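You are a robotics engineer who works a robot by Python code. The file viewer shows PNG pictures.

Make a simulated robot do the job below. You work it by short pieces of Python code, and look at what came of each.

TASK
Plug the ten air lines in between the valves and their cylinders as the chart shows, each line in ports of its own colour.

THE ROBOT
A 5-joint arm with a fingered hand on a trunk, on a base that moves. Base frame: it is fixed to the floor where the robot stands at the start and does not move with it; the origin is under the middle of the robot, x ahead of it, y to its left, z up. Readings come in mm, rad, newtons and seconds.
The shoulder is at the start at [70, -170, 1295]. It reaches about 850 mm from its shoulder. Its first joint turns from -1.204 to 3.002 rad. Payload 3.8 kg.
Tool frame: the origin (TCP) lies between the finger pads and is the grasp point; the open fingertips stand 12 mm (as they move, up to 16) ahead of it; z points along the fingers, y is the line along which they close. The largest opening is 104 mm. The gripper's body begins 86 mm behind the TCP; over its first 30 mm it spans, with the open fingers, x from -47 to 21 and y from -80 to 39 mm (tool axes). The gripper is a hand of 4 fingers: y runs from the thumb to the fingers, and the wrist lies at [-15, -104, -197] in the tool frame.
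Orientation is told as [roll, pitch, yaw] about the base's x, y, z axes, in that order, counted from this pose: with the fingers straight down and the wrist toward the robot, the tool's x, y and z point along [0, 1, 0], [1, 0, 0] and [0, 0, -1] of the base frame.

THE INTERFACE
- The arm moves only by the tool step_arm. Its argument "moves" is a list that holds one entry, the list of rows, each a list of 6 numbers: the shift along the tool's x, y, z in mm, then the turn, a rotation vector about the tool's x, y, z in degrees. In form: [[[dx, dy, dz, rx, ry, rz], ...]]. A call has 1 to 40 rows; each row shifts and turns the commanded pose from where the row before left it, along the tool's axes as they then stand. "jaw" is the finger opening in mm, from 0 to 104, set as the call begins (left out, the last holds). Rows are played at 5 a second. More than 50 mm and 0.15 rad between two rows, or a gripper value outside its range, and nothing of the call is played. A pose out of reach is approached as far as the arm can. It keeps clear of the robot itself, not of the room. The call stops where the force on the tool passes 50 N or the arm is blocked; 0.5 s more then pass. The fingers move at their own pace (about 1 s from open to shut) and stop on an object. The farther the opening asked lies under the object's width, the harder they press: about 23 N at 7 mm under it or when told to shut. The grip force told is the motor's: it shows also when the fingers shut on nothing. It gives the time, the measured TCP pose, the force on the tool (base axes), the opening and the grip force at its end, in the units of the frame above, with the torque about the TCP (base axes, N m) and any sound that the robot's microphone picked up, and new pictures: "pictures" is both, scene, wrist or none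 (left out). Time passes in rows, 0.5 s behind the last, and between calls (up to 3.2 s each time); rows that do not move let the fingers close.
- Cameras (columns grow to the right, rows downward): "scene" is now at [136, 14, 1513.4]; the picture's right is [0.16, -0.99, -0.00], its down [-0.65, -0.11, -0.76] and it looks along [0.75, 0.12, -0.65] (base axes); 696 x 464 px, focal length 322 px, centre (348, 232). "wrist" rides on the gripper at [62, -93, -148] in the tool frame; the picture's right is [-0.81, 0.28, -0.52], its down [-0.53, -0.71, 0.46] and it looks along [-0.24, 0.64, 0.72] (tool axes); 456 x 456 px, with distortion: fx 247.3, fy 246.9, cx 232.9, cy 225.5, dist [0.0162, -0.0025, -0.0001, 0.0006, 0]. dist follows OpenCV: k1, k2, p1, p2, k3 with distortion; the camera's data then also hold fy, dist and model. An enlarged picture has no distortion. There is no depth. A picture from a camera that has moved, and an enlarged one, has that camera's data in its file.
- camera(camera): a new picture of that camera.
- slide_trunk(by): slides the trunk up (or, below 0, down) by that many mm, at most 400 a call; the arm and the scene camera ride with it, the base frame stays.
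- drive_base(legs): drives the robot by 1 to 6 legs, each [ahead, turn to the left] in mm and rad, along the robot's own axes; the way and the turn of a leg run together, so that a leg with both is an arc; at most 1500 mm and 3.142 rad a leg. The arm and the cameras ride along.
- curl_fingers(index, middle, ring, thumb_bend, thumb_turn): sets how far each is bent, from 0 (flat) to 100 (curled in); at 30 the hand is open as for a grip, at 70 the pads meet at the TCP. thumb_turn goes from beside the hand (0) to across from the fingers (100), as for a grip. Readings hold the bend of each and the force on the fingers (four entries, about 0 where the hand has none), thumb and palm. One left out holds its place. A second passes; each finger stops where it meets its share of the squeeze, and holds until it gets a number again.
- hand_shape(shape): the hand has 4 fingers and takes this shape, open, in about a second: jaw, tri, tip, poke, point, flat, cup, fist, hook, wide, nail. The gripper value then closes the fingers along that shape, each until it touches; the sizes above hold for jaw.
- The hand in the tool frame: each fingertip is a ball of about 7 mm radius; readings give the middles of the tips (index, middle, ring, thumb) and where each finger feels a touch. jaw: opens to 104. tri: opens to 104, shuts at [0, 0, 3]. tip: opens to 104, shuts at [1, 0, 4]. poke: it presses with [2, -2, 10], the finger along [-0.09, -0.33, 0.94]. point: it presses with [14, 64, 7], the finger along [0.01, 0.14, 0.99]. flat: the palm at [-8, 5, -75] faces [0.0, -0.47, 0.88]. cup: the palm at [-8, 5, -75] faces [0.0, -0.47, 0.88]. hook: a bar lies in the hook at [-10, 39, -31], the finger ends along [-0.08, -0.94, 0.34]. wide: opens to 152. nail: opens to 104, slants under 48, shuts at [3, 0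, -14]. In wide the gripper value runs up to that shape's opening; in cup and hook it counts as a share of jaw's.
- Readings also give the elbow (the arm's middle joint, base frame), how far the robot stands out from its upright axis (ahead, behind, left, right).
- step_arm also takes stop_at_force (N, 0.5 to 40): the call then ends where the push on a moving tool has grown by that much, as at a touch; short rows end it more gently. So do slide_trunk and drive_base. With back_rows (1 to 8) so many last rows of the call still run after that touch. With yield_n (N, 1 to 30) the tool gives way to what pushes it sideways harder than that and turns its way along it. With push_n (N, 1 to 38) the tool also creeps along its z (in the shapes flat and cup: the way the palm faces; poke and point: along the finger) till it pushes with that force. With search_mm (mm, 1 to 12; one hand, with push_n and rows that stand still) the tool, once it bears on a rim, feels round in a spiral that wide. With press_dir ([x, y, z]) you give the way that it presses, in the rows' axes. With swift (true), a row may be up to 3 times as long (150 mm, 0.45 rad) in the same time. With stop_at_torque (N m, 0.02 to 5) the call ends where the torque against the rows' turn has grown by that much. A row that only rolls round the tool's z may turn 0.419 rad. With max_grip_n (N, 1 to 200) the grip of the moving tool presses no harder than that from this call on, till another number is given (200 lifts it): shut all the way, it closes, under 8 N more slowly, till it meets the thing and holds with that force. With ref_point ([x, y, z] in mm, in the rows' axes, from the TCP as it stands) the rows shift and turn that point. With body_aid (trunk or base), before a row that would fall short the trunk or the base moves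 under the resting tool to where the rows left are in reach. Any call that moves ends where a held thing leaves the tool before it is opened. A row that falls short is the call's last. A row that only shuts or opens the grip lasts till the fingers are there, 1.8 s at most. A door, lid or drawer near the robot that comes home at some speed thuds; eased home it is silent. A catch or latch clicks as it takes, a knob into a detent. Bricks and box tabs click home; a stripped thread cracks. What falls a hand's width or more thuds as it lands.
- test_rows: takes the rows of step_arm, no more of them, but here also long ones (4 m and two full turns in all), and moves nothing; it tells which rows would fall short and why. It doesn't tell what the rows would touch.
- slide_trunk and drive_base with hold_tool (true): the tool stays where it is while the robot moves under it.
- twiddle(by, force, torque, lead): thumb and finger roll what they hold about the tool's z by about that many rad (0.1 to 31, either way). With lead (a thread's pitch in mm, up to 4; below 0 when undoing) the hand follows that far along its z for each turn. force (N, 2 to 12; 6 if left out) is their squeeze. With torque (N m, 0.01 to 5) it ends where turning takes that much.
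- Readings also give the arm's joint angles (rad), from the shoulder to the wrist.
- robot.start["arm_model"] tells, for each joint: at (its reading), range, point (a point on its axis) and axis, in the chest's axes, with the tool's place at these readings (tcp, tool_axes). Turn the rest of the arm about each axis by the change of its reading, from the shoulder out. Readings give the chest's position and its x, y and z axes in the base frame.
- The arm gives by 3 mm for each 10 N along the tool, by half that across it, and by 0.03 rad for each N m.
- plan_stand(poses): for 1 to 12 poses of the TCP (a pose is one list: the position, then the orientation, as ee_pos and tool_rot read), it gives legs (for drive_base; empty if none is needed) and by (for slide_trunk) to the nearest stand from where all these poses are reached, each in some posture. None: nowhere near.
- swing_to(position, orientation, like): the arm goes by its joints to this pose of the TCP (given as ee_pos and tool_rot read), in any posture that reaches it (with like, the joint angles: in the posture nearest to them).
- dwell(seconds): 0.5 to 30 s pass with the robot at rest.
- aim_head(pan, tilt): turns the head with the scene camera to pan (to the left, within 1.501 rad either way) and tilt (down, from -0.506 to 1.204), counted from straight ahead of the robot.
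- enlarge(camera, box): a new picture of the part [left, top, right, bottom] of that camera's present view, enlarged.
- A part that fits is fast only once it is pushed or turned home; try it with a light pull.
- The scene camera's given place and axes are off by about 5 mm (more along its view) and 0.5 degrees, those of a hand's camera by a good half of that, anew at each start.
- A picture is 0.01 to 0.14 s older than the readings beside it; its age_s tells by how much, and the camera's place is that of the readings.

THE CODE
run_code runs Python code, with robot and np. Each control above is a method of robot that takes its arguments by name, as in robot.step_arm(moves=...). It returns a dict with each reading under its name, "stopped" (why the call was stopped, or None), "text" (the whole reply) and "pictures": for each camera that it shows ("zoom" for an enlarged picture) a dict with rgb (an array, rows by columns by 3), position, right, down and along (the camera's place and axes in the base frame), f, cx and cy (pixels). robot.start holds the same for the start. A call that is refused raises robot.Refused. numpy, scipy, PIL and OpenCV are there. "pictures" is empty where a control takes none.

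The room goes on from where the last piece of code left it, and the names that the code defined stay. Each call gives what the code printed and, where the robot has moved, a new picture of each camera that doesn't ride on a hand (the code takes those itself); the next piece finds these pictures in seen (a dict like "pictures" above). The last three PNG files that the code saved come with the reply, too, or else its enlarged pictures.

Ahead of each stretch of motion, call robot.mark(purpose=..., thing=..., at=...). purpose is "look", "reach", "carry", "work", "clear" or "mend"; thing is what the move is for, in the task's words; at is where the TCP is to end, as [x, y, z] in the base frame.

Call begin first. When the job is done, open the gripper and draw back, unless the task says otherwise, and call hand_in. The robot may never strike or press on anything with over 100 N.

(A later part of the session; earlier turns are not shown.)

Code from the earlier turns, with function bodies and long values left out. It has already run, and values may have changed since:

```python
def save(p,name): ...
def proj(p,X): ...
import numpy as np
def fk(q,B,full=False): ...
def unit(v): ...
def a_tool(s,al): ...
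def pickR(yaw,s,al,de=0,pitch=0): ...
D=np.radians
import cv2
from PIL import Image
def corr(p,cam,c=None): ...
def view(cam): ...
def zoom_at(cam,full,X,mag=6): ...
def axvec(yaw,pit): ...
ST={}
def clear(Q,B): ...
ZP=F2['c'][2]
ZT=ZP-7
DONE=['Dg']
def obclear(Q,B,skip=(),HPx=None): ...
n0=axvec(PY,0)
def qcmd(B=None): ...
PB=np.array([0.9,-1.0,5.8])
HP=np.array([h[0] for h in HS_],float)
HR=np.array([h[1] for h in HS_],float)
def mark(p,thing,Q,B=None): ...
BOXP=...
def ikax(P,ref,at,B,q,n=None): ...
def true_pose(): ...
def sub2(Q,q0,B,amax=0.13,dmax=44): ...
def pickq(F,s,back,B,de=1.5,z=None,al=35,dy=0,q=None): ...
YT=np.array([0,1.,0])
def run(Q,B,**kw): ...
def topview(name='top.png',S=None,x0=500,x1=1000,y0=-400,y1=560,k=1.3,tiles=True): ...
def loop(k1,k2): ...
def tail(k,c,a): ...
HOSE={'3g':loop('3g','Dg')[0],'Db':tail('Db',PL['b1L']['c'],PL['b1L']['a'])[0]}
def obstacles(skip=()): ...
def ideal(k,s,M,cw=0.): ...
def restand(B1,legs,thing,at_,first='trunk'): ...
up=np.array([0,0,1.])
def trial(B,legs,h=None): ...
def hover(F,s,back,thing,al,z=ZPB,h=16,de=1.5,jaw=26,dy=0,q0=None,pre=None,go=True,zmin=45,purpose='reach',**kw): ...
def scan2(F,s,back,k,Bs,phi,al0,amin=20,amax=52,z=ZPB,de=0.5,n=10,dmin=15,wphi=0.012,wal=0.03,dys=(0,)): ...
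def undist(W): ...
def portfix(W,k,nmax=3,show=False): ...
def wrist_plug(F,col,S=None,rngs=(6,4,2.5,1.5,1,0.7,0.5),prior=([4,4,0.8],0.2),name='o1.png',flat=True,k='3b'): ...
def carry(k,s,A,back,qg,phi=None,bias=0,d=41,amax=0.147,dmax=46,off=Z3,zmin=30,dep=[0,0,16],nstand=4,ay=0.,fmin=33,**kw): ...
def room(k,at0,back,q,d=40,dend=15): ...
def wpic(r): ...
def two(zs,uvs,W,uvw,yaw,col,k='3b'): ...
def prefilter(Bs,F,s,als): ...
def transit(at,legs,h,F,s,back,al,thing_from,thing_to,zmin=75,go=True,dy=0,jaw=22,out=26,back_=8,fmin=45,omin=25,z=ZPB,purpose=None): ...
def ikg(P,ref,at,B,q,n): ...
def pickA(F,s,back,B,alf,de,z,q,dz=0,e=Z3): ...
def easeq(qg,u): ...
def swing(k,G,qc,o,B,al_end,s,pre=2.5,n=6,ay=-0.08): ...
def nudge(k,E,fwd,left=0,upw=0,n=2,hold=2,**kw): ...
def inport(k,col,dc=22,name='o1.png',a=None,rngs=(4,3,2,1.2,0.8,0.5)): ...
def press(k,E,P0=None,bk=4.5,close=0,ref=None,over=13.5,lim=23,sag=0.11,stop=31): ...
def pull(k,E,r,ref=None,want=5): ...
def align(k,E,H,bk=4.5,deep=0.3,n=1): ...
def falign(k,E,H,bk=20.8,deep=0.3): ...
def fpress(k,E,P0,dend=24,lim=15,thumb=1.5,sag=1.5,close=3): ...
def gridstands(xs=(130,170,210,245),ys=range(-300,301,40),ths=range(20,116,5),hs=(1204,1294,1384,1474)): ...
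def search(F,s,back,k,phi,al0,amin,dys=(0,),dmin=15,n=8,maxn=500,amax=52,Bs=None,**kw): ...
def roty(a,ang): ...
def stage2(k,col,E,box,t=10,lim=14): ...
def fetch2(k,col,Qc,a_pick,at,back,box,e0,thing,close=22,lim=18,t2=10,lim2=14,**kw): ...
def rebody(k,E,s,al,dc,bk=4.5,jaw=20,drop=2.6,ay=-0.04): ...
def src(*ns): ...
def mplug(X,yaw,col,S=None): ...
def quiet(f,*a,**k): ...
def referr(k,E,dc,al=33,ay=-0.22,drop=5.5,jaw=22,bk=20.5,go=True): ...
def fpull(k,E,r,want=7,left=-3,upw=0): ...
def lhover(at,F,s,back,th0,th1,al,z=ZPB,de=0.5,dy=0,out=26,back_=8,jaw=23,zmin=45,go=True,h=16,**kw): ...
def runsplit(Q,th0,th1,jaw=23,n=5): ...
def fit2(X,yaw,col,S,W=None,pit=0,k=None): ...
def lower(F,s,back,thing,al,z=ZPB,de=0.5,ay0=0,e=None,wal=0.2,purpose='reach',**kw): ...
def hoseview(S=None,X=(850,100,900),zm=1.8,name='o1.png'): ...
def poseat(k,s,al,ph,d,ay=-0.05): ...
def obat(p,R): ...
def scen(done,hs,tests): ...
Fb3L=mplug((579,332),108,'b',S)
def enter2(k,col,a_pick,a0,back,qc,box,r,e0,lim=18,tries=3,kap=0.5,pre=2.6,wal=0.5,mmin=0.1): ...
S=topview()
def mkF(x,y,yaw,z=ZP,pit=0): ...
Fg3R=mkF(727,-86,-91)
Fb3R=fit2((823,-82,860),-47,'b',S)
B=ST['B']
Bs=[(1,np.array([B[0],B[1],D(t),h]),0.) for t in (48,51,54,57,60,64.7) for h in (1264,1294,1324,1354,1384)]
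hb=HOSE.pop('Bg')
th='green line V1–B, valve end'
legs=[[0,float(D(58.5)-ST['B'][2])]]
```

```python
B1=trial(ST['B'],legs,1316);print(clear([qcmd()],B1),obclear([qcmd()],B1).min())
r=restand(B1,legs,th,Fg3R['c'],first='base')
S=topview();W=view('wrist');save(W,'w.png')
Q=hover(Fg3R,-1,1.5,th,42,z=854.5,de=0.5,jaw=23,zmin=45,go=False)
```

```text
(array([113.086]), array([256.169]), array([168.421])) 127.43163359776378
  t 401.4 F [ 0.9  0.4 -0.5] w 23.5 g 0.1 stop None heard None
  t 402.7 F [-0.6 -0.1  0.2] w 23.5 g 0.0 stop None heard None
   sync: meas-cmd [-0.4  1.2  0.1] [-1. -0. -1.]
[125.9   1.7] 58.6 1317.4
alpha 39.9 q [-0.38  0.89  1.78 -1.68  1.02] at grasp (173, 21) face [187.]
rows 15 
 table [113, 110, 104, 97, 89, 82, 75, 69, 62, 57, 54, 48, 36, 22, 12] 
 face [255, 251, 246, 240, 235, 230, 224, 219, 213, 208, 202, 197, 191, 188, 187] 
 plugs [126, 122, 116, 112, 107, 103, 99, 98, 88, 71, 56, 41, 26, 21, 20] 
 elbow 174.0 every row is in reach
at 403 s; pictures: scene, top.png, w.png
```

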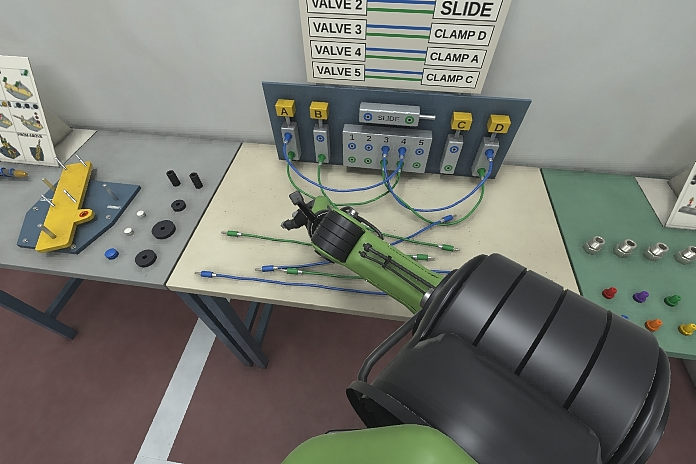

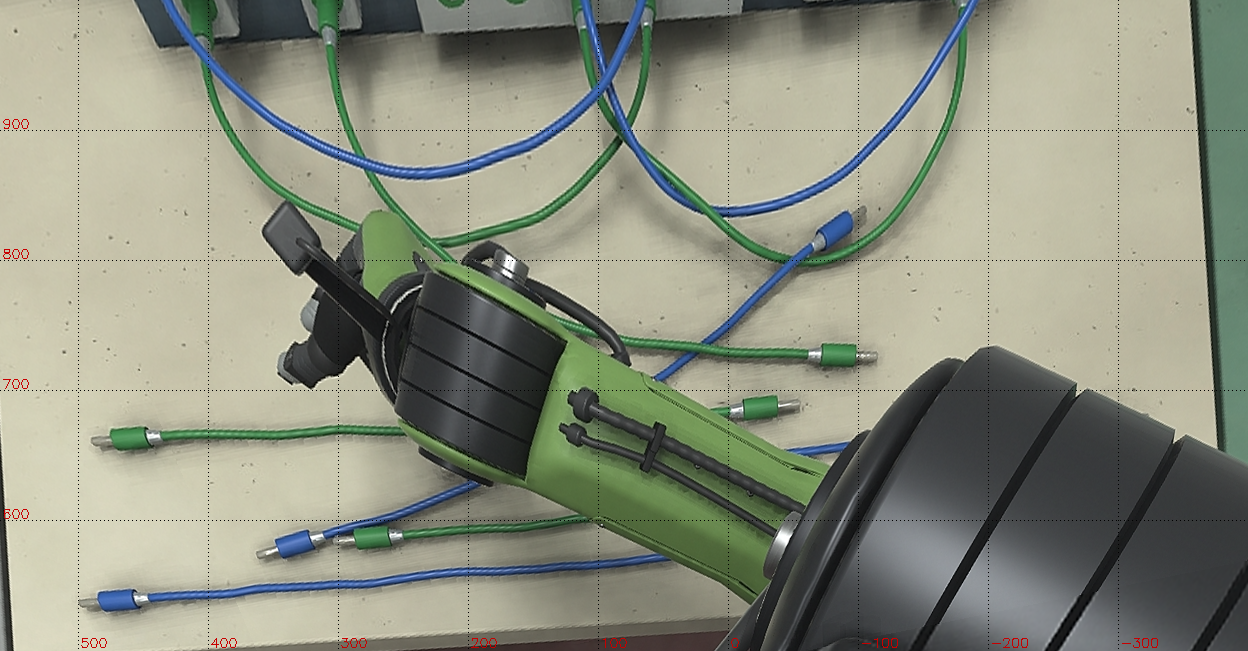

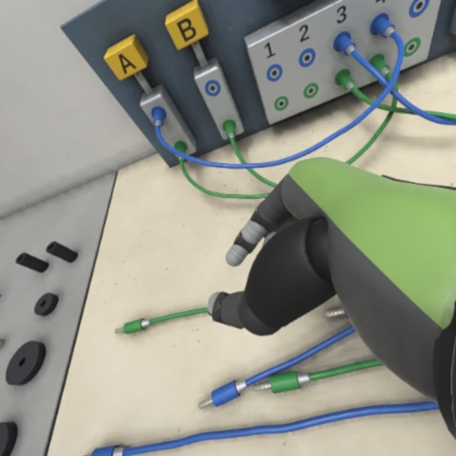

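```python
Fg3R=mplug((727,-85),-91,'g',S)
def hoseview2(name='o1.png',X=(850,200,900)):
    ims=[]
    for cam,zm in (('scene',2.6),('wrist',1.5)):
        S_=view(cam);z=zoom_at(cam,S_,np.array(X,float),zm);im=z['rgb'].copy();pc=corr(z,cam)
        for kk,P in HOSE.items():
            for u in proj(pc,P): cv2.circle(im,(int(u[0]),int(u[1])),2,(255,0,0) if kk[1]=='g' else (255,160,0),-1)
        ims.append(im[:456])
    Image.fromarray(np.hstack(ims)).save(name)
hoseview2();print(HOSE['4b'][::2].round())
```

```text
c [725.3 -83.9 857.3] yaw -91.6 pit -0.1 n [177] med [0.08]
[[920.  62. 954.]
 [878.  70. 950.]
 [844.  96. 942.]
 [820. 131. 934.]
 [806. 171. 930.]
 [799. 214. 930.]
 [801. 257. 934.]
 [811. 298. 943.]
 [830. 335. 955.]
 [860. 363. 966.]
 [900. 377. 971.]]
at 403 s; pictures: o1.png
```

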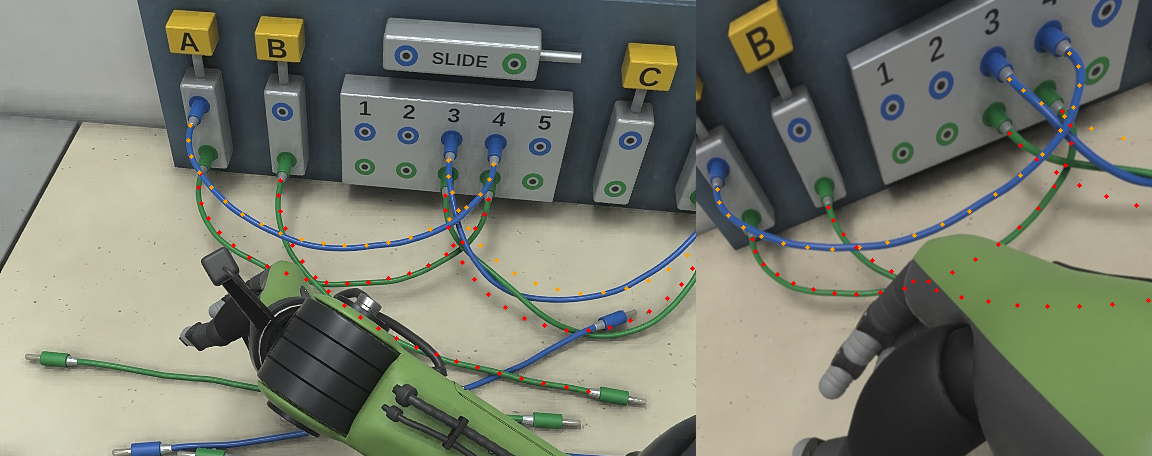

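```python
Q=hover(Fg3R,-1,1.5,th,42,z=854.5,de=0.5,jaw=23,zmin=45)
F=wrist_plug(Fg3R,'g',k='Cg');e=F['e']
B=ST['B'];print([(alf,)+tuple(np.round(pickA(F,-1,1.5,B,alf,0.5,854.5,qcmd(),e=e)[1:3],1).tolist()) for alf in (37,40,43,46)])
```

```text
alpha 39.7 q [-0.37  0.88  1.78 -1.69  1.02] at grasp (173, 22) face [188.]
rows 15 
 table [113, 110, 104, 97, 90, 82, 75, 69, 62, 57, 54, 48, 36, 22, 12] 
 face [255, 251, 246, 241, 235, 230, 225, 220, 214, 209, 203, 198, 192, 189, 188] 
 plugs [126, 122, 116, 112, 107, 103, 100, 98, 89, 72, 57, 42, 27, 22, 21] 
 elbow 174.0 every row is in reach
  t 406.2 F [-0.4  0.2 -0.2] w 23.5 g 0.1 stop None heard None
   portfix [-0.4  0.  -1.6] [('Cg', [-0.2, -0.1, -1.8]), ('Cb', [0.1, -0.2, -1.6]), ('5g', [-0.2, 0.0, -1.7])]
c [725.8 -84.6 857.2] yaw -89.7 pit -0.1 n [83] med [0.1] moved [ 0.5 -0.8 -0.1] e [ 1.   3.2 -0.3]
[(37, 37.3, -19.6), (40, 40.1, -0.1), (43, 42.8, 28.4), (46, 44.2, 30.6)]
at 406 s; pictures: scene, w.png, o1.png
```

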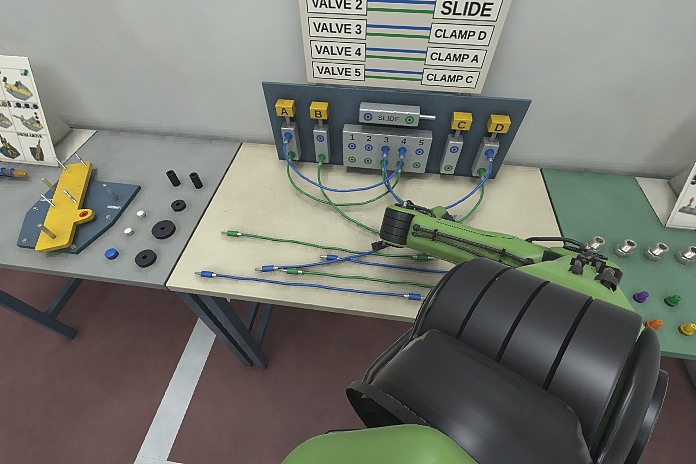

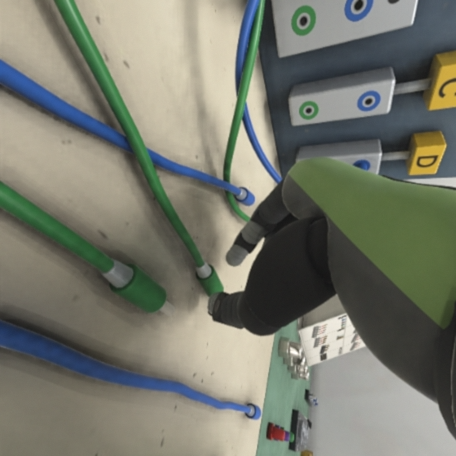

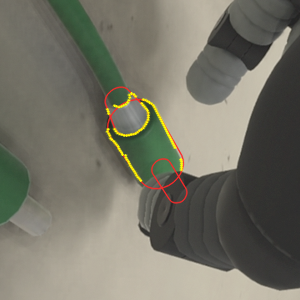

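```python
k='1g';col='g';s=-1;back=1.5;HOSE.pop('Bg')
F['yaw']=-90.6;F['a']=axvec(D(-90.6),0)
qg,A=lower(F,s,back,th,40,z=854.5,e=e,de=0.5,jaw=19)
def plugclear(Q,at,back):
    P,Rr=obstacles();o=[]
    for q in Q:
        p,R=fk(q,ST['B']);X=p+(PB+np.outer(back+np.array([-13,0,13,22,31]),at))@R.T;o.append((np.linalg.norm(X[:,None]-P[None],axis=2)-Rr[None]-np.array([7,7,7,3,3])[:,None]).min())
    return np.round(o).astype(int).tolist()
Qc,at=carry(k,s,A,back,qg,phi=-47,bias=1,ay=-0.03,off=-e,nstand=3)
print(plugclear(Qc[3:],at,back));room(k,at,back,Qc[-1])
```

```text
t 408.2 F [0.2 0.3 4.1] w 20.7 g 0.0 stop None heard None
tip centres above table [7.1 8.7] F [0.2 0.3 4.1] [2.2, 0.0, 0.0, 0.1, 1.4, 0.1]
alpha 40.0 flat 40 ay -1.0 tips (along, side) [(-2.5, 18.1), (-2.7, -15.4)] touch [[3.5, 17.9, 12.4], None, None, [3.2, -19.9, 12.6]] [-0.3, 16.3, 4.3] [-0.5, -17.2, 2.7]
phi -48.0 q [ 0.69  0.51  0.86 -1.24 -1.4 ] of [np.float64(-48.0)]
rows 16 
 table [9, 20, 30, 43, 58, 74, 88, 96, 99, 93, 79, 66, 55, 44, 37, 35] 
 panel [189, 185, 176, 164, 150, 137, 126, 114, 103, 86, 66, 56, 51, 48, 43, 35] 
 plugs [23, 20, 17, 15, 17, 18, 21, 19, 14, 21, 30, 26, 20, 13, 13, 17] 
 pinch [[726, -81, 867], [738, -44, 890], [760, 11, 920], [787, 69, 951], [816, 114, 964], [860, 152, 947], [881, 175, 924], [896, 193, 909]] every row is in reach
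[67, 62, 53, 35, 17, 17, 23, 26, 19, 17, 29, 43, 54, 65, 74, 75]
(0,0) m 0.78/0.56 miss 0.0 panel 6 ob (17, 43) | (10,0) m 0.84/0.81 miss 0.0 panel 7 ob (19, 30) | (-10,0) m 0.49/0.33 miss 0.0 panel 7 ob (18, 51) | (0,6) m 0.82/0.69 miss 0.0 panel 7 ob (19, 43) | (0,-6) m 0.69/0.38 miss 0.0 panel 5 ob (16, 45)
at 408 s; pictures: scene
```

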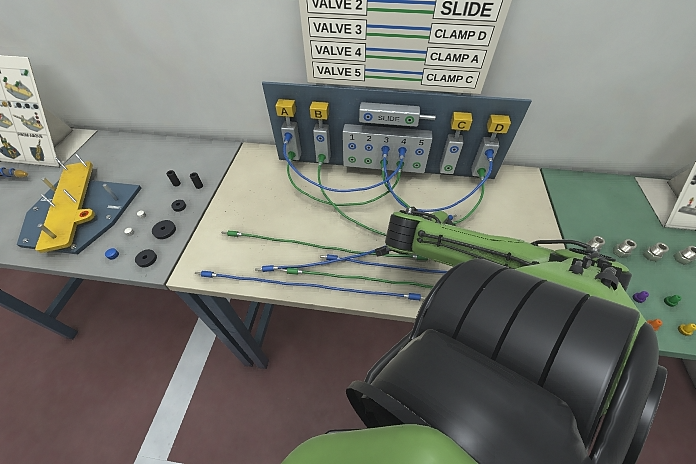

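```python
Qc[:3]=easeq(qg,-0.3)
E=fetch2(k,col,Qc,a_tool(s,D(A)),at,back,BOXP,e,th)
```

```text
t 412.3 F [-0.4  0.5 -0.6] w 10.4 g 10.2 stop None heard None
  look n 78/80 ports 2 tip depth -14.6 off [ 2.6 -0.5] dir 3.3 -0.7 | alpha 39.1 out -1.0 along -1.4 y 1.1 ay 1
   e [-0.6  2.8 -0.2] drift -0.9 turn 2.9 tilt 1.2 tip now [17.6  2.6 -0.3] rows 3
  t 413.7 F [-2.8  0.   0.9] w 12.6 g 13.9 stop None heard None
  look n 83/83 ports 2 tip depth 4.2 off [0.1 0.1] dir 1.7 2.4 | alpha 37.0 out -0.8 along -2.6 y 0.6 ay 0
   along the view: depth 4.4 lat 0.1 shift 0.2
  t 415.0 F [-3.3  0.4  0.1] w 11.1 g 14.2 stop None heard None
  look n 83/83 ports 2 tip depth 8.7 off [0.1 0.9] dir 1.0 1.1 | alpha 38.3 out -1.0 along -2.8 y 0.5 ay 1
   pinch [20.8 -0.4  1.4] [12.5, 0.1, 0.1, 0.0, 13.4, 0.0] axial 3.3 side(left,up) 0.6 0.1 | moment at hole (left,up) 4 -28 | as side force on the tool 1.0 0.2
at 415 s; pictures: scene, o1.png
```

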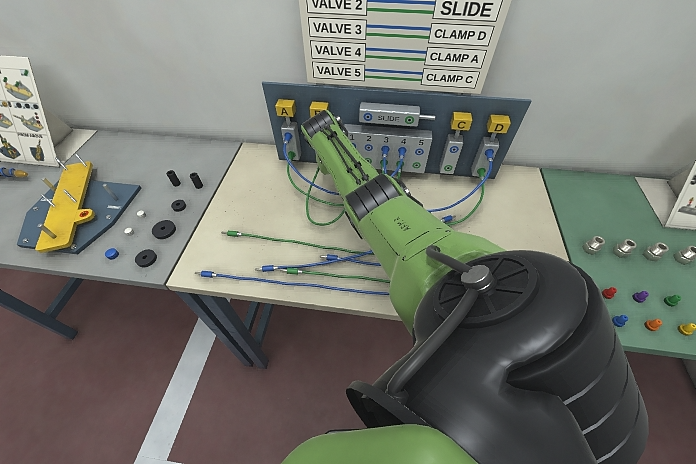

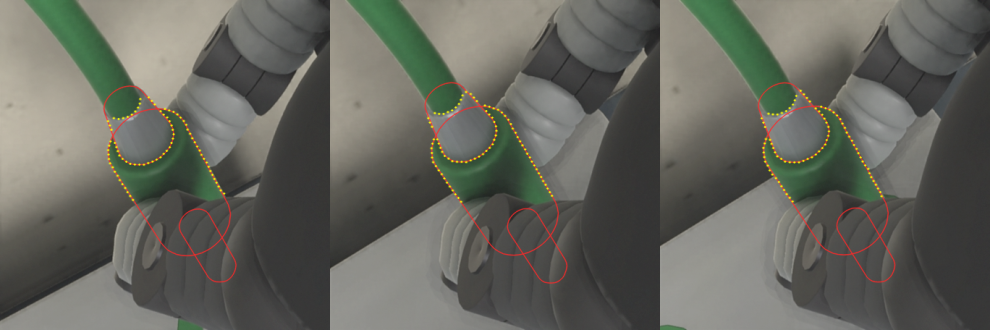

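```python
dc=22.3
r=rebody(k,E,-1,41,dc,drop=1.2)
H=inport(k,col,dc,a=unit(n0+0.04*up))
```

```text
[10. 14. 17.] (20, 34)
  t 416.7 F [ 0.   0.  -0.3] w 20.4 g 0.1 stop None heard None
n [93] centre [21.  -1.1  0.3] tip [-10.    0.4  -0.2] dir 2.7 -1.0 last shift -0.1 pinch [25.9 -0.9 -1.2] e [ 0.5  2.5 -1.3]
at 417 s; pictures: scene, o1.png
```

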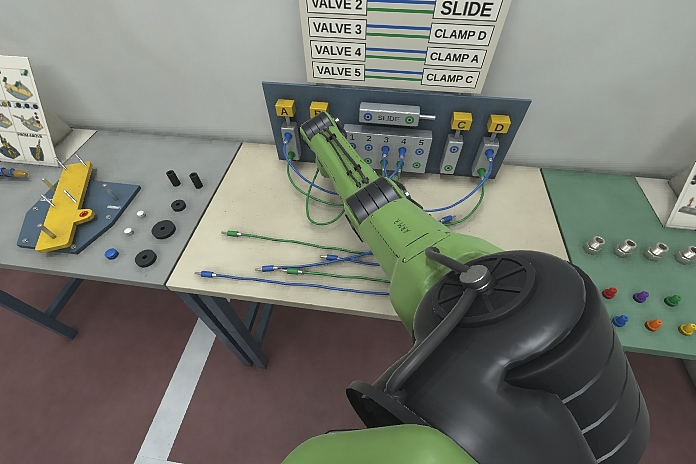

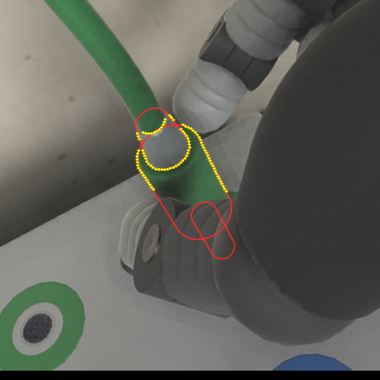

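```python
P0=align(k,E,H,bk=4,deep=0.4);print(P0)
r=press(k,E,P0,bk=4,close=3,sag=0.06)
if r.get('heard')=='snap': r=pull(k,E,r)
print(DONE);S=topview()
```

```text
t 417.3 F [0.5 0.  0.5] w 20.7 g 0.0 stop None heard None
[24.976 -1.249  0.41 ]
  t 420.4 F [-10.9  -1.    0.4] w 8.7 g 23.0 stop None heard snap
   pinch [16.   0.1  1.1] [23.0, 0.1, 0.0, 0.1, 22.5, 0.0] margin 0.50 axial 10.9 side(left,up) -0.3 0.4 | moment at hole (left,up) 23 44 | as side force on the tool -2.0 1.0
  t 421.5 F [ 2.7 -0.3 -0.4] w 8.3 g 23.4 stop None heard None
['Dg', '3g', 'Db', 'Ag', '4g', '3b', '4b', 'Bg', 'Ab', '1g']
at 422 s; pictures: scene, top.png
```

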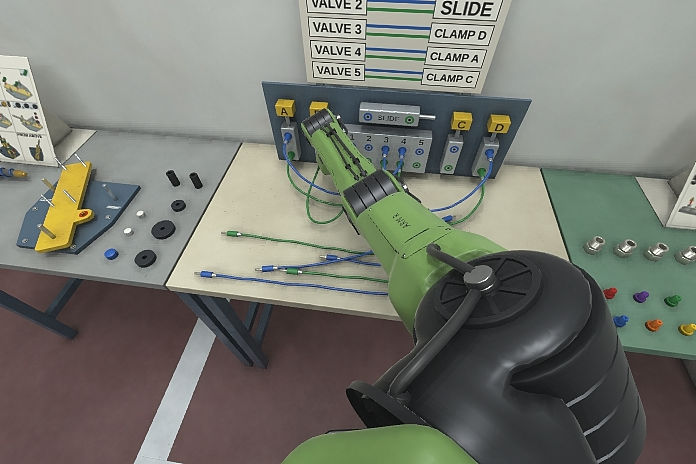

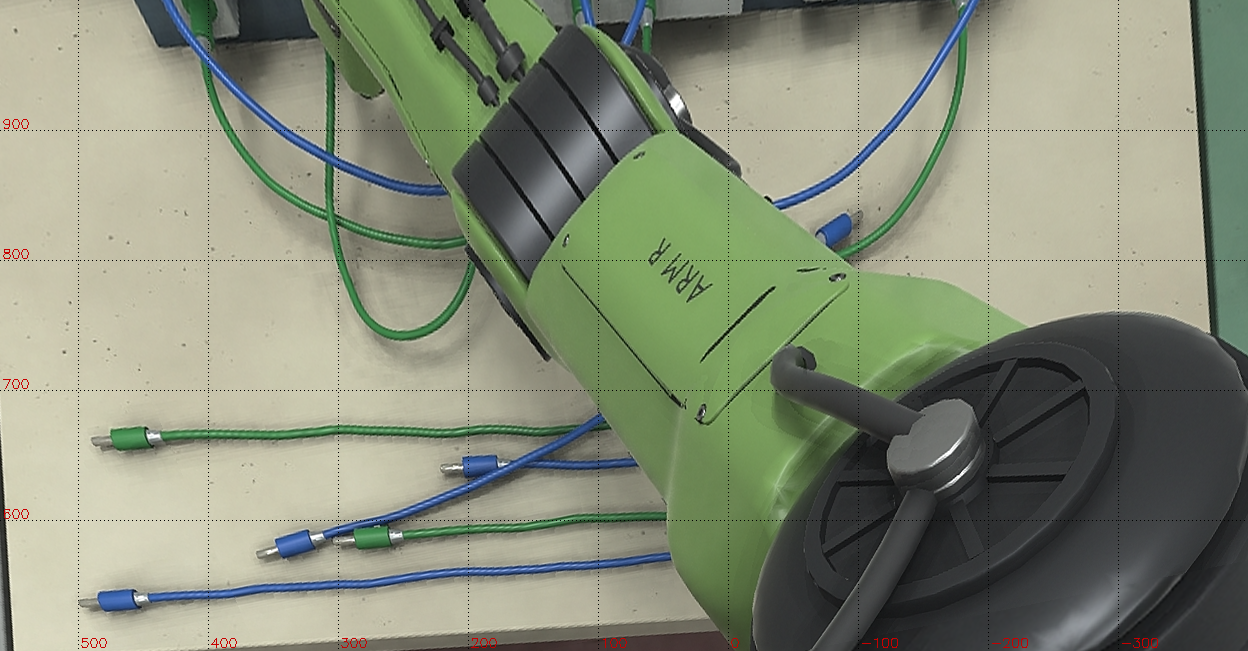

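```python
HOSE['Bg']=loop('Bg','1g')[0]
def localtop(X,cam='scene',half=50,zz=None,k=6,S_=None,zm=6):
    S_=view(cam) if S_ is None else S_;z=zoom_at(cam,S_,np.array([X[0],X[1],ZP]),zm);pc=corr(z,cam);zz=ZT+4 if zz is None else zz
    Y,Xx=np.meshgrid(np.arange(X[1]+half,X[1]-half,-1/k),np.arange(X[0]+half,X[0]-half,-1/k));P=np.stack([Xx,Y,Xx*0+zz],-1);u=proj(pc,P.reshape(-1,3)).reshape(*Xx.shape,2).astype(np.float32);im=cv2.remap(z['rgb'],u[...,0],u[...,1],cv2.INTER_CUBIC)
    for x in range(int((X[0]-half)//10+1)*10,int(X[0]+half),10): r_=int((X[0]+half-x)*k);im[r_,::6]=0;cv2.putText(im,str(x),(2,r_-2),0,0.4,(200,0,0),1)
    for y in range(int((X[1]-half)//10+1)*10,int(X[1]+half),10): c_=int((X[1]+half-y)*k);im[::6,c_]=0;cv2.putText(im,str(y),(c_+2,im.shape[0]-4),0,0.4,(200,0,0),1)
    return im
Image.fromarray(localtop((818,-85),S_=S)).save('o1.png')
```

```text
at 422 s; pictures: o1.png
```

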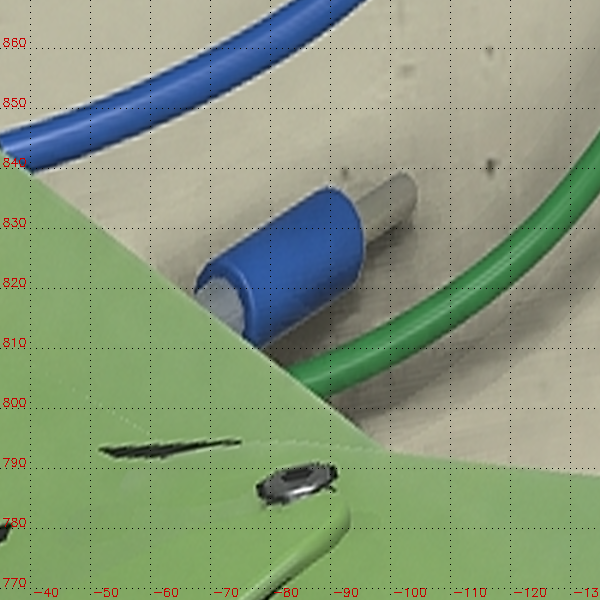

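```python
zs=zoom_at('scene',S,np.array([818,-81,859.]),6)
F0=mkF(817,-81,-53,z=860.5,pit=8);print(F0['a'])
th0='green line V1–B, valve end';th='blue line V1–B, valve end'
Q=lhover(E['av'],F0,-1,1.5,th0,th,42,z=858,h=28,go=False,zmin=60)
```

```text
[ 0.596 -0.791  0.139]
alpha 30.4 [-0.79  1.35  1.76 -1.03  1.12]
rows 22 
 table [36, 38, 46, 64, 75, 77, 76, 73, 72, 74, 79, 81, 77, 71, 63, 60, 68, 66, 58, 47, 36, 28] 
 face [10, 10, 14, 22, 35, 44, 49, 49, 48, 46, 42, 42, 45, 50, 53, 52, 57, 75, 93, 109, 119, 123] 
 plugs [-2, -2, 4, 18, 21, 25, 4, -1, -9, -5, 21, 38, 40, 36, 32, 35, 38, 27, 10, -3, 2, -3] 
 elbow 238.0 every row is in reach
at 422 s; pictures: scene, 1170_zoom.png
```

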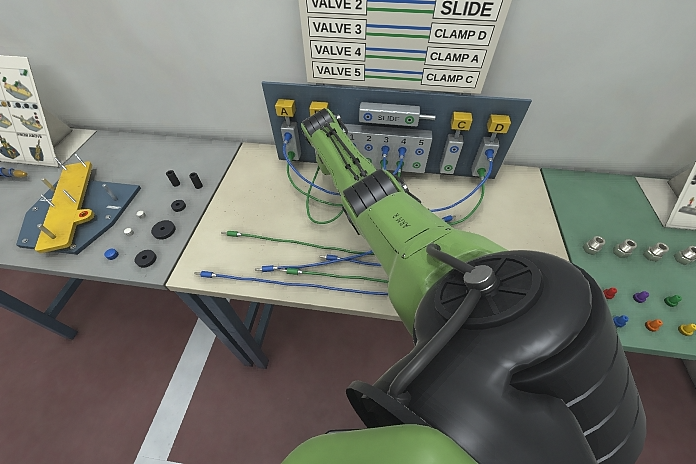

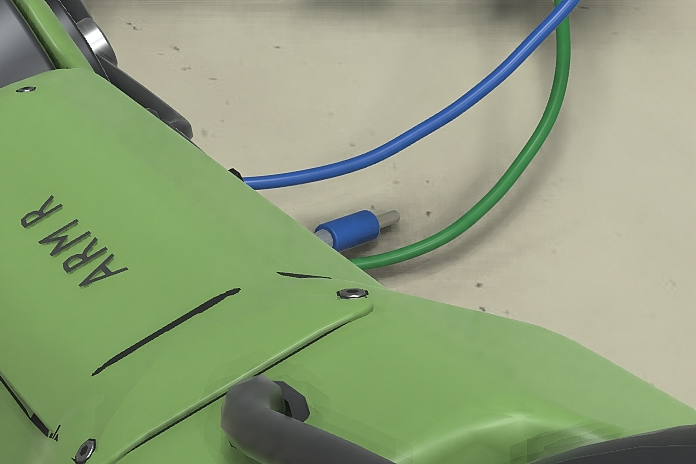

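```python
F0=mkF(817,-81,-53,z=860.5,pit=-8)
for zm in (110,130): Q=lhover(E['av'],F0,-1,1.5,th0,th,44,z=858,h=28,go=False,zmin=zm,out=32)
print([(fk(q,B)[0]+fk(q,B)[1]@PB).round().astype(int).tolist() for q in Q[::2]])
```

```text
alpha 46.4 [-0.79  1.35  1.76 -1.03  1.12]
rows 20 
 table [36, 38, 47, 66, 87, 100, 108, 112, 115, 118, 119, 118, 113, 106, 100, 93, 78, 57, 37, 28] 
 face [10, 10, 13, 21, 34, 44, 50, 51, 51, 51, 56, 65, 73, 78, 86, 96, 105, 114, 121, 123] 
 plugs [-2, -2, 4, 23, 33, 43, 47, 36, 18, 17, 18, 22, 22, 24, 35, 37, 18, -2, 2, -3] 
 elbow 244.0 every row is in reach
alpha 46.4 [-0.79  1.35  1.76 -1.03  1.12]
rows 23 
 table [36, 38, 47, 66, 84, 97, 108, 118, 125, 132, 135, 135, 131, 125, 116, 106, 96, 86, 73, 59, 44, 33, 28] 
 face [10, 10, 13, 21, 34, 43, 48, 50, 50, 47, 47, 50, 55, 60, 61, 62, 66, 71, 82, 96, 111, 120, 123] 
 plugs [-2, -2, 4, 23, 30, 40, 53, 51, 47, 38, 33, 35, 29, 30, 32, 34, 42, 40, 25, 3, -4, -1, -3] 
 elbow 249.0 every row is in reach
[[929, 197, 908], [925, 208, 918], [901, 205, 954], [880, 170, 976], [875, 140, 992], [874, 104, 998], [869, 56, 991], [864, 17, 974], [860, -13, 957], [848, -45, 935], [826, -72, 904], [816, -79, 886]]
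at 422 s; pictures: scene
```

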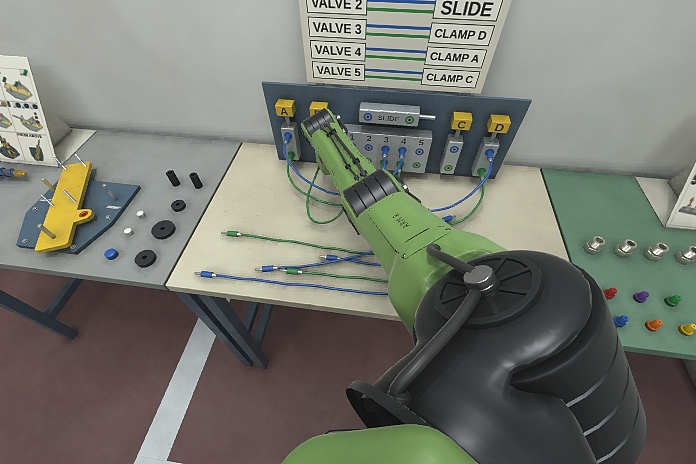

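```python
print(HOSE['3b'].round().astype(int).tolist());print(HOSE['3g'].round().astype(int).tolist())
print(corr(S,'scene')['position'])
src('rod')
print(len(HP),np.c_[HP,np.reshape(HR,-1)].round().astype(int).tolist())
```

```text
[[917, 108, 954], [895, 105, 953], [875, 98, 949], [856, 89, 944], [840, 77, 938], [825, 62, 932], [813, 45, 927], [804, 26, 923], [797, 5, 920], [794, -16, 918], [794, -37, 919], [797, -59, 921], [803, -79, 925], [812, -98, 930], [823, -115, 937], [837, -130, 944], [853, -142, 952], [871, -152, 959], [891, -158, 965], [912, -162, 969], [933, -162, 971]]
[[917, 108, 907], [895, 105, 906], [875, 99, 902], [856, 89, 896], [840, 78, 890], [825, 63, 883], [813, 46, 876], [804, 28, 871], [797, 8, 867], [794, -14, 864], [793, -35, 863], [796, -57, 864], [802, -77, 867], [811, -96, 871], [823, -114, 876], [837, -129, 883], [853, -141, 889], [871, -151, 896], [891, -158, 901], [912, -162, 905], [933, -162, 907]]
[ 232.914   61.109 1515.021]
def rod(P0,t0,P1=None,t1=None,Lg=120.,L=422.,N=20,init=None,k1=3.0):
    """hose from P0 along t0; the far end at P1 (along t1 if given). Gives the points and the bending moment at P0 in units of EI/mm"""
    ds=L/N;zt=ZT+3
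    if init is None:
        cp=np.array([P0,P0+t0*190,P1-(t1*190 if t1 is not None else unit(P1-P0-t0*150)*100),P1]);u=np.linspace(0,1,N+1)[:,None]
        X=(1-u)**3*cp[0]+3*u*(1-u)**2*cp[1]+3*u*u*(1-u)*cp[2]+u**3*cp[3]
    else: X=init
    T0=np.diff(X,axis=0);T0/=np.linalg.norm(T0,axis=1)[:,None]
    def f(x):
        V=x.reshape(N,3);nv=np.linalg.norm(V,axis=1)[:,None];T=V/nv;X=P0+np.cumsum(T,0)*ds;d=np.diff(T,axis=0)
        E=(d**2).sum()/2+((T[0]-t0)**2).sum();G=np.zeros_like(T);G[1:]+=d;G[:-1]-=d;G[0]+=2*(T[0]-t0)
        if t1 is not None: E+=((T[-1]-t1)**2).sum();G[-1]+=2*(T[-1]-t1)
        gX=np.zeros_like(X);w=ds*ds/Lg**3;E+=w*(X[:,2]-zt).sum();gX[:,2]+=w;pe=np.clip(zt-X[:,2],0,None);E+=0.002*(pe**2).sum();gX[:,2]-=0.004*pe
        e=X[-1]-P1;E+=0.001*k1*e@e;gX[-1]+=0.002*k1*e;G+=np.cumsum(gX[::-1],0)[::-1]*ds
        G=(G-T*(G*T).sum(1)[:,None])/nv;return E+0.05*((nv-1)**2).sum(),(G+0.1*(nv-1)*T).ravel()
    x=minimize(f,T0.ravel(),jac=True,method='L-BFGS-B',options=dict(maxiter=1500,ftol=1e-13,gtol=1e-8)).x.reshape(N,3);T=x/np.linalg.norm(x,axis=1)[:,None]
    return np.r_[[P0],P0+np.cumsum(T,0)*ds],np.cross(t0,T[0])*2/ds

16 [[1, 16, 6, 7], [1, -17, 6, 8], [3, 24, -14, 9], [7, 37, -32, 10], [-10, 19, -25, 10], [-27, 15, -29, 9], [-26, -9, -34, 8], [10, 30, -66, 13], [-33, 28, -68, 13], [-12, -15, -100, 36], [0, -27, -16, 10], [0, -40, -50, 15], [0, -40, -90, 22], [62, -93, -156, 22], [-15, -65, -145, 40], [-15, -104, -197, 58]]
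at 422 s; pictures: none, as the robot has not moved
```

```python
def warp(X,dxyz):
    u=np.sin(np.linspace(0,np.pi,len(X)))[:,None]**2;return X+u*np.array(dxyz)
HOSE['3b']=warp(HOSE['3b'],[4,0,-22]);HOSE['3g']=warp(HOSE['3g'],[4,-18,-3])
Fh=mkF(772,-24,-50,z=856)
th='blue line V1–B (draw its plug out from under the loop)'
Q=lhover(E['av'],Fh,-1,0,th0,th,42,z=854.5,h=18,go=False,zmin=110,out=32)
print([(fk(q,B)[0]+fk(q,B)[1]@PB).round().astype(int).tolist() for q in Q[::2]])
```

```text
alpha 34.4 [-0.64  1.17  1.88 -1.08  0.92]
rows 18 
 table [36, 38, 47, 65, 78, 89, 98, 107, 113, 115, 113, 106, 96, 81, 60, 40, 25, 14] 
 face [10, 10, 13, 20, 32, 41, 48, 54, 62, 76, 93, 109, 123, 141, 162, 169, 166, 162] 
 plugs [-2, -2, 4, 22, 27, 33, 41, 51, 44, 34, 24, 14, 20, 18, 14, 13, 12, 9] 
 elbow 230.0 every row is in reach
[[929, 197, 908], [924, 209, 918], [904, 210, 948], [884, 181, 965], [869, 149, 977], [841, 102, 974], [813, 61, 955], [775, 19, 918], [770, -17, 883]]
at 422 s; pictures: scene
```

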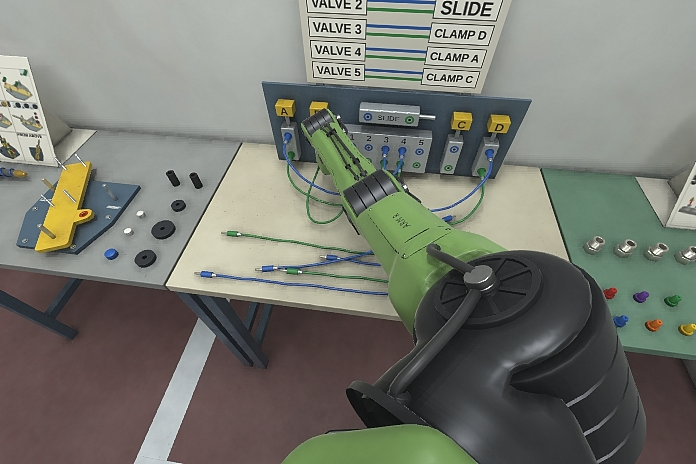

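```python
r=runsplit(Q,th0,th,jaw=20)
W=true_pose();save(W,'w.png');v,n=portfix(W,'Cg',show=True)
Image.fromarray(np.hstack([localtop((780,-35),'wrist',half=60,S_=W,zz=856,k=5,zm=2.5)])).save('o1.png')
print([(x,y,yw,[a_ for a_,q_ in pickq(mkF(x,y,yw),-1,1.5,B,0.5,854.5,42)]) for x,y,yw in ((763,-84,-55),(760,-86,-62),(752,-88,-70),(745,-90,-78))])
```

```text
t 423.6 F [-0.3  0.8 -1. ] w 19.5 g 0.0 stop None heard None
  t 426.7 F [ 0.2 -0.2 -0.7] w 19.5 g 0.1 stop None heard None
   portfix [0. 0. 0.] []
[(763, -84, -55, []), (760, -86, -62, [np.float64(37.1)]), (752, -88, -70, [np.float64(39.1)]), (745, -90, -78, [np.float64(40.1)])]
at 427 s; pictures: scene, w.png, o1.png
```

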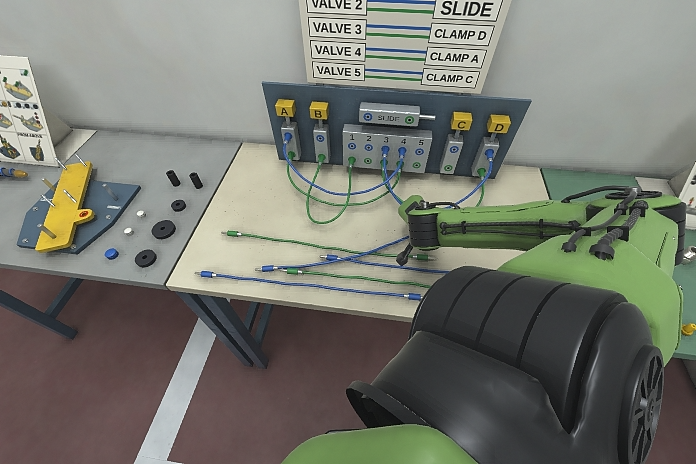

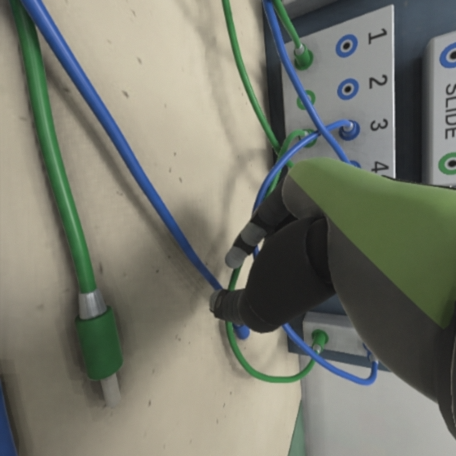

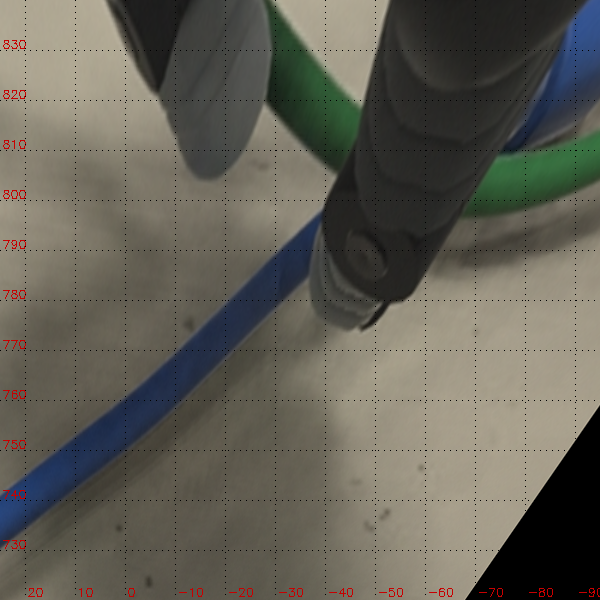

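```python
B=ST['B'];e=np.array([0.3,2.8,-0.3]);q0=qcmd();p,R=fk(q0,B)
def penq(x,y,z,yaw,q,de=0.5,s=-1):
    R_=pickR(D(yaw),s,D(38),D(de*s));return ikax(np.array([x,y,z],float)-e,PB,YT,B,q,R_[:,1])
q=q0;Q=[]
for z_ in (866,858,855,854.6): q=penq(774.3,-21.5,z_,-49,q);Q.append(q)
Q1=sub2(Q,q0,B);Q2=[q]*3
for x,y,z_,yw in ((774,-21,862,-49),(770,-18,872,-50),(757,-12,874,-56),(741,-11,872,-63),(729,-14,864,-69),(725,-15,857,-71),(725,-15,856,-71)): q=penq(x,y,z_,yw,q);Q2.append(q)
Q2=np.r_[Q2[:3],sub2(Q2[3:],Q2[2],B)]
print(np.array(Q2).round(2)[[0,-1]],clear(np.r_[Q1,Q2],B)[0].round(),obclear(np.r_[Q1,Q2],B).min(1).round(),len(Q2))
mark('reach',th,Q1);r=run(Q1,B);print(r['finger forces'],r['touch'])
mark('carry',th,Q2);r=run(Q2,B,jaw=0,max_grip_n=15,pictures='wrist');save(wpic(r),'w.png');print(r['finger forces'])
```

```text
[[-0.62  1.13  1.82 -0.99  0.9 ]
 [-0.45  0.92  1.92 -1.44  0.94]] [ 8.  0. -3. -3. -3. -3. -3.  4. 14. 16. 14.  6. -1. -2.] [ 5. -1. -2. -3. -3. -3. -3.  2. 10. 21. 33. 39. 42. 42.] 10
  t 428.0 F [ 0.1 -0.8  1.4] w 19.5 g 0.1 stop None heard None
[2.2, 0.1, 0.0, 0.0, 0.5, 0.1] [[2.9, 17.7, 11.2], None, None, [3.3, -20.6, 13.4]]
  t 430.5 F [ 0.2 -0.6  3.8] w 0.1 g 11.5 stop None heard None
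[1.3, 0.0, 0.0, 0.0, 2.5, 0.1]
at 431 s; pictures: scene, w.png
```

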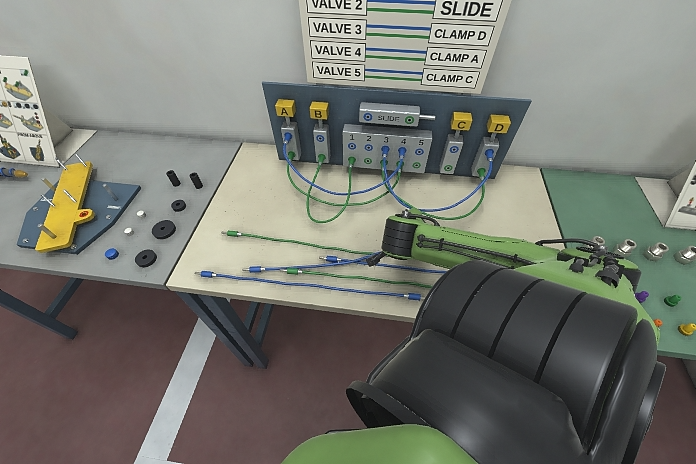

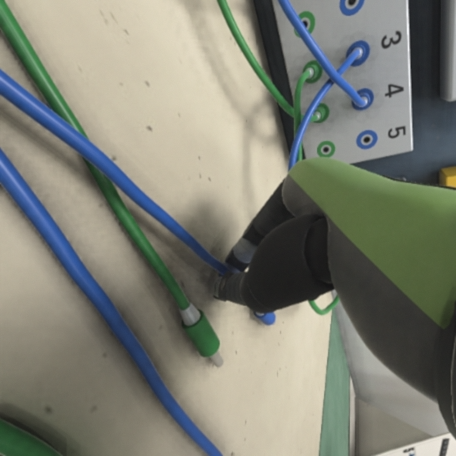

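```python
W=true_pose();Image.fromarray(np.hstack([localtop((750,-75),'wrist',half=60,S_=W,zz=ZP,k=4,zm=2.5)[:456],zoom_at('wrist',W,np.array([750,-80,ZP]),4)['rgb']])).save('o1.png')
```

```text
at 431 s; pictures: o1.png
```

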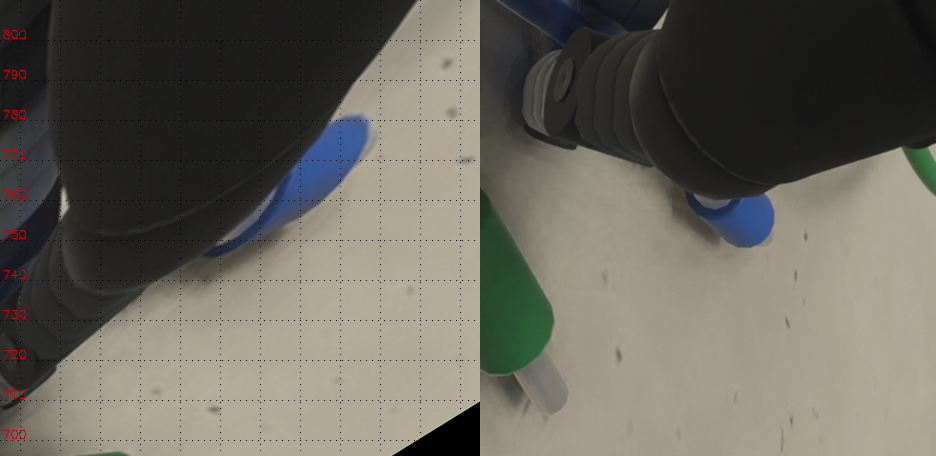

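```python
th='blue line V1–B, valve end'
F0=mkF(761,-86,-63);q0=qcmd();q=q0;Q=[q0]
for x,y,z_,yw in ((725,-15,862,-71),(729,-23,873,-70),(745,-55,877,-66),(757,-79,876,-64),(760,-84,874,-63)): q=penq(x,y,z_,yw,q);Q.append(q)
Q=np.r_[[q0],sub2(Q[1:],q0,B,amax=0.148,dmax=49)];print(obclear(Q,B).min(1).round())
mark('reach',th,Q);r=run(Q,B,jaw=23)
F=wrist_plug(F0,'b',k='Cg',rngs=(8,6,4,2.5,1.5,1,0.7,0.5),prior=([6,6,0.8],0.25));e=F['e']
print([(alf,)+tuple(np.round(pickA(F,-1,1.5,B,alf,0.5,854.5,qcmd(),e=e)[1:3],1).tolist()) for alf in (34,36,37,38,39,40)])
```

```text
[41. 41. 36. 21. 10.  9.]
  t 433.3 F [-0.1  0.4 -0.2] w 23.2 g 0.2 stop None heard None
   portfix [-0.1 -0.4  0.6] [('5g', [0.1, -0.4, 0.5]), ('5b', [0.0, -0.4, 0.7])]
c [764.6 -74.5 857.4] yaw -57.6 pit 0.1 n [113] med [0.08] moved [ 3.6 11.5  0.2] e [0.6 2.9 0.1]
[(34, 33.9, -0.4), (36, 35.9, 1.8), (37, 36.9, 3.8), (38, 37.9, 6.8), (39, 38.8, 12.1), (40, 39.5, 25.1)]
at 433 s; pictures: scene, w.png, o1.png
```

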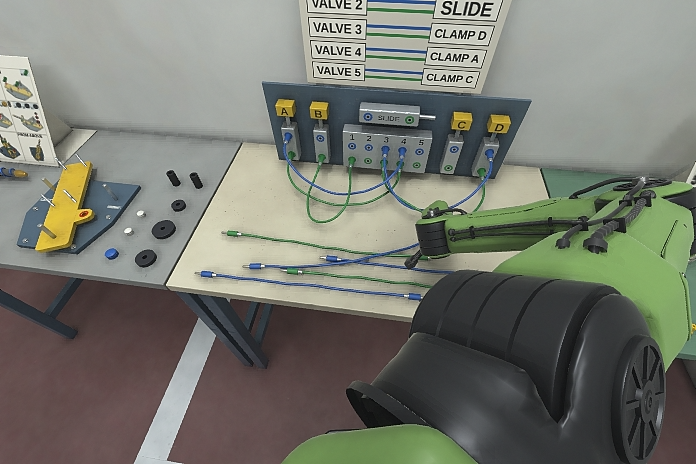

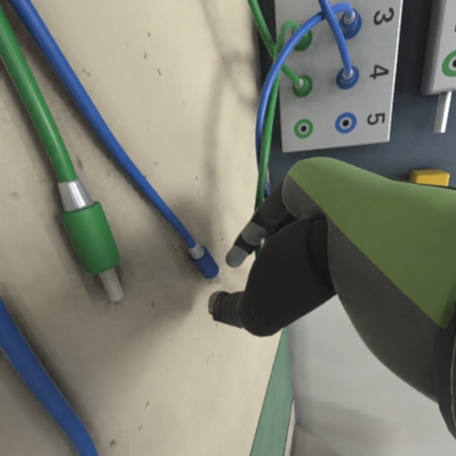

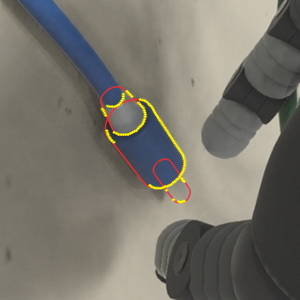

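```python
k='1b';col='b';s=-1;back=4.5
qg,A=lower(F,s,back,th,37,z=854.5,e=e,de=0.5,ay0=3,wal=1,jaw=19)
for zm in (60,):
    Qc,at=carry(k,s,A,back,qg,phi=-47,bias=0,ay=0.0,off=-e,nstand=3,zmin=zm)
    print(plugclear(Qc[3:],at,back));room(k,at,back,Qc[-1])
print(ideal(k,-1,tail('1b',np.array([570,362,ZP]),axvec(D(108),0))[1]))
```

```text
t 434.8 F [ 0.4 -0.7  8.7] w 19.2 g 0.0 stop None heard None
tip centres above table [6.8 8.1] F [ 0.4 -0.7  8.7] [6.9, 0.0, 0.1, 0.0, 1.3, 0.1]
alpha 36.9 flat 37 ay 4.3 tips (along, side) [(-4.3, 17.5), (-7.1, -15.4)] touch [[3.1, 18.6, 11.6], None, None, [3.2, -19.8, 11.2]] [0.3, 16.0, 4.0] [0.1, -17.0, 2.8]
phi -49.0 q [ 0.75  0.52  0.93 -1.4  -1.37] of [np.float64(-49.0)]
rows 19 
 table [9, 24, 42, 56, 65, 69, 71, 66, 64, 62, 63, 67, 72, 77, 80, 81, 83, 83, 83] 
 panel [173, 180, 180, 169, 159, 154, 173, 149, 125, 100, 72, 48, 33, 37, 40, 42, 43, 43, 38] 
 plugs [11, 19, 18, 15, 16, 20, 35, 16, 5, -1, -2, 21, 22, 23, 24, 25, 26, 28, 28] 
 pinch [[759, -73, 867], [758, -46, 901], [781, -29, 924], [757, 12, 931], [807, 61, 925], [858, 119, 926], [884, 161, 938], [884, 175, 948], [890, 188, 952], [901, 196, 954]] every row is in reach
[32, 33, 18, 17, 22, 26, 38, 18, 6, -5, 11, 23, 30, 36, 38, 37, 36, 35, 34]
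(0,0) m 0.62/0.64 miss 0.0 panel 7 ob (24, 47) | (10,0) m 0.67/0.78 miss 0.0 panel 7 ob (23, 42) | (-10,0) m 0.59/0.16 miss 0.0 panel 2 ob (25, 49) | (0,6) m 0.65/0.75 miss 0.0 panel 6 ob (25, 49) | (0,-6) m 0.59/0.49 miss 0.0 panel 5 ob (23, 45)
(np.float64(73.0), np.float64(8.7))
at 435 s; pictures: scene
```

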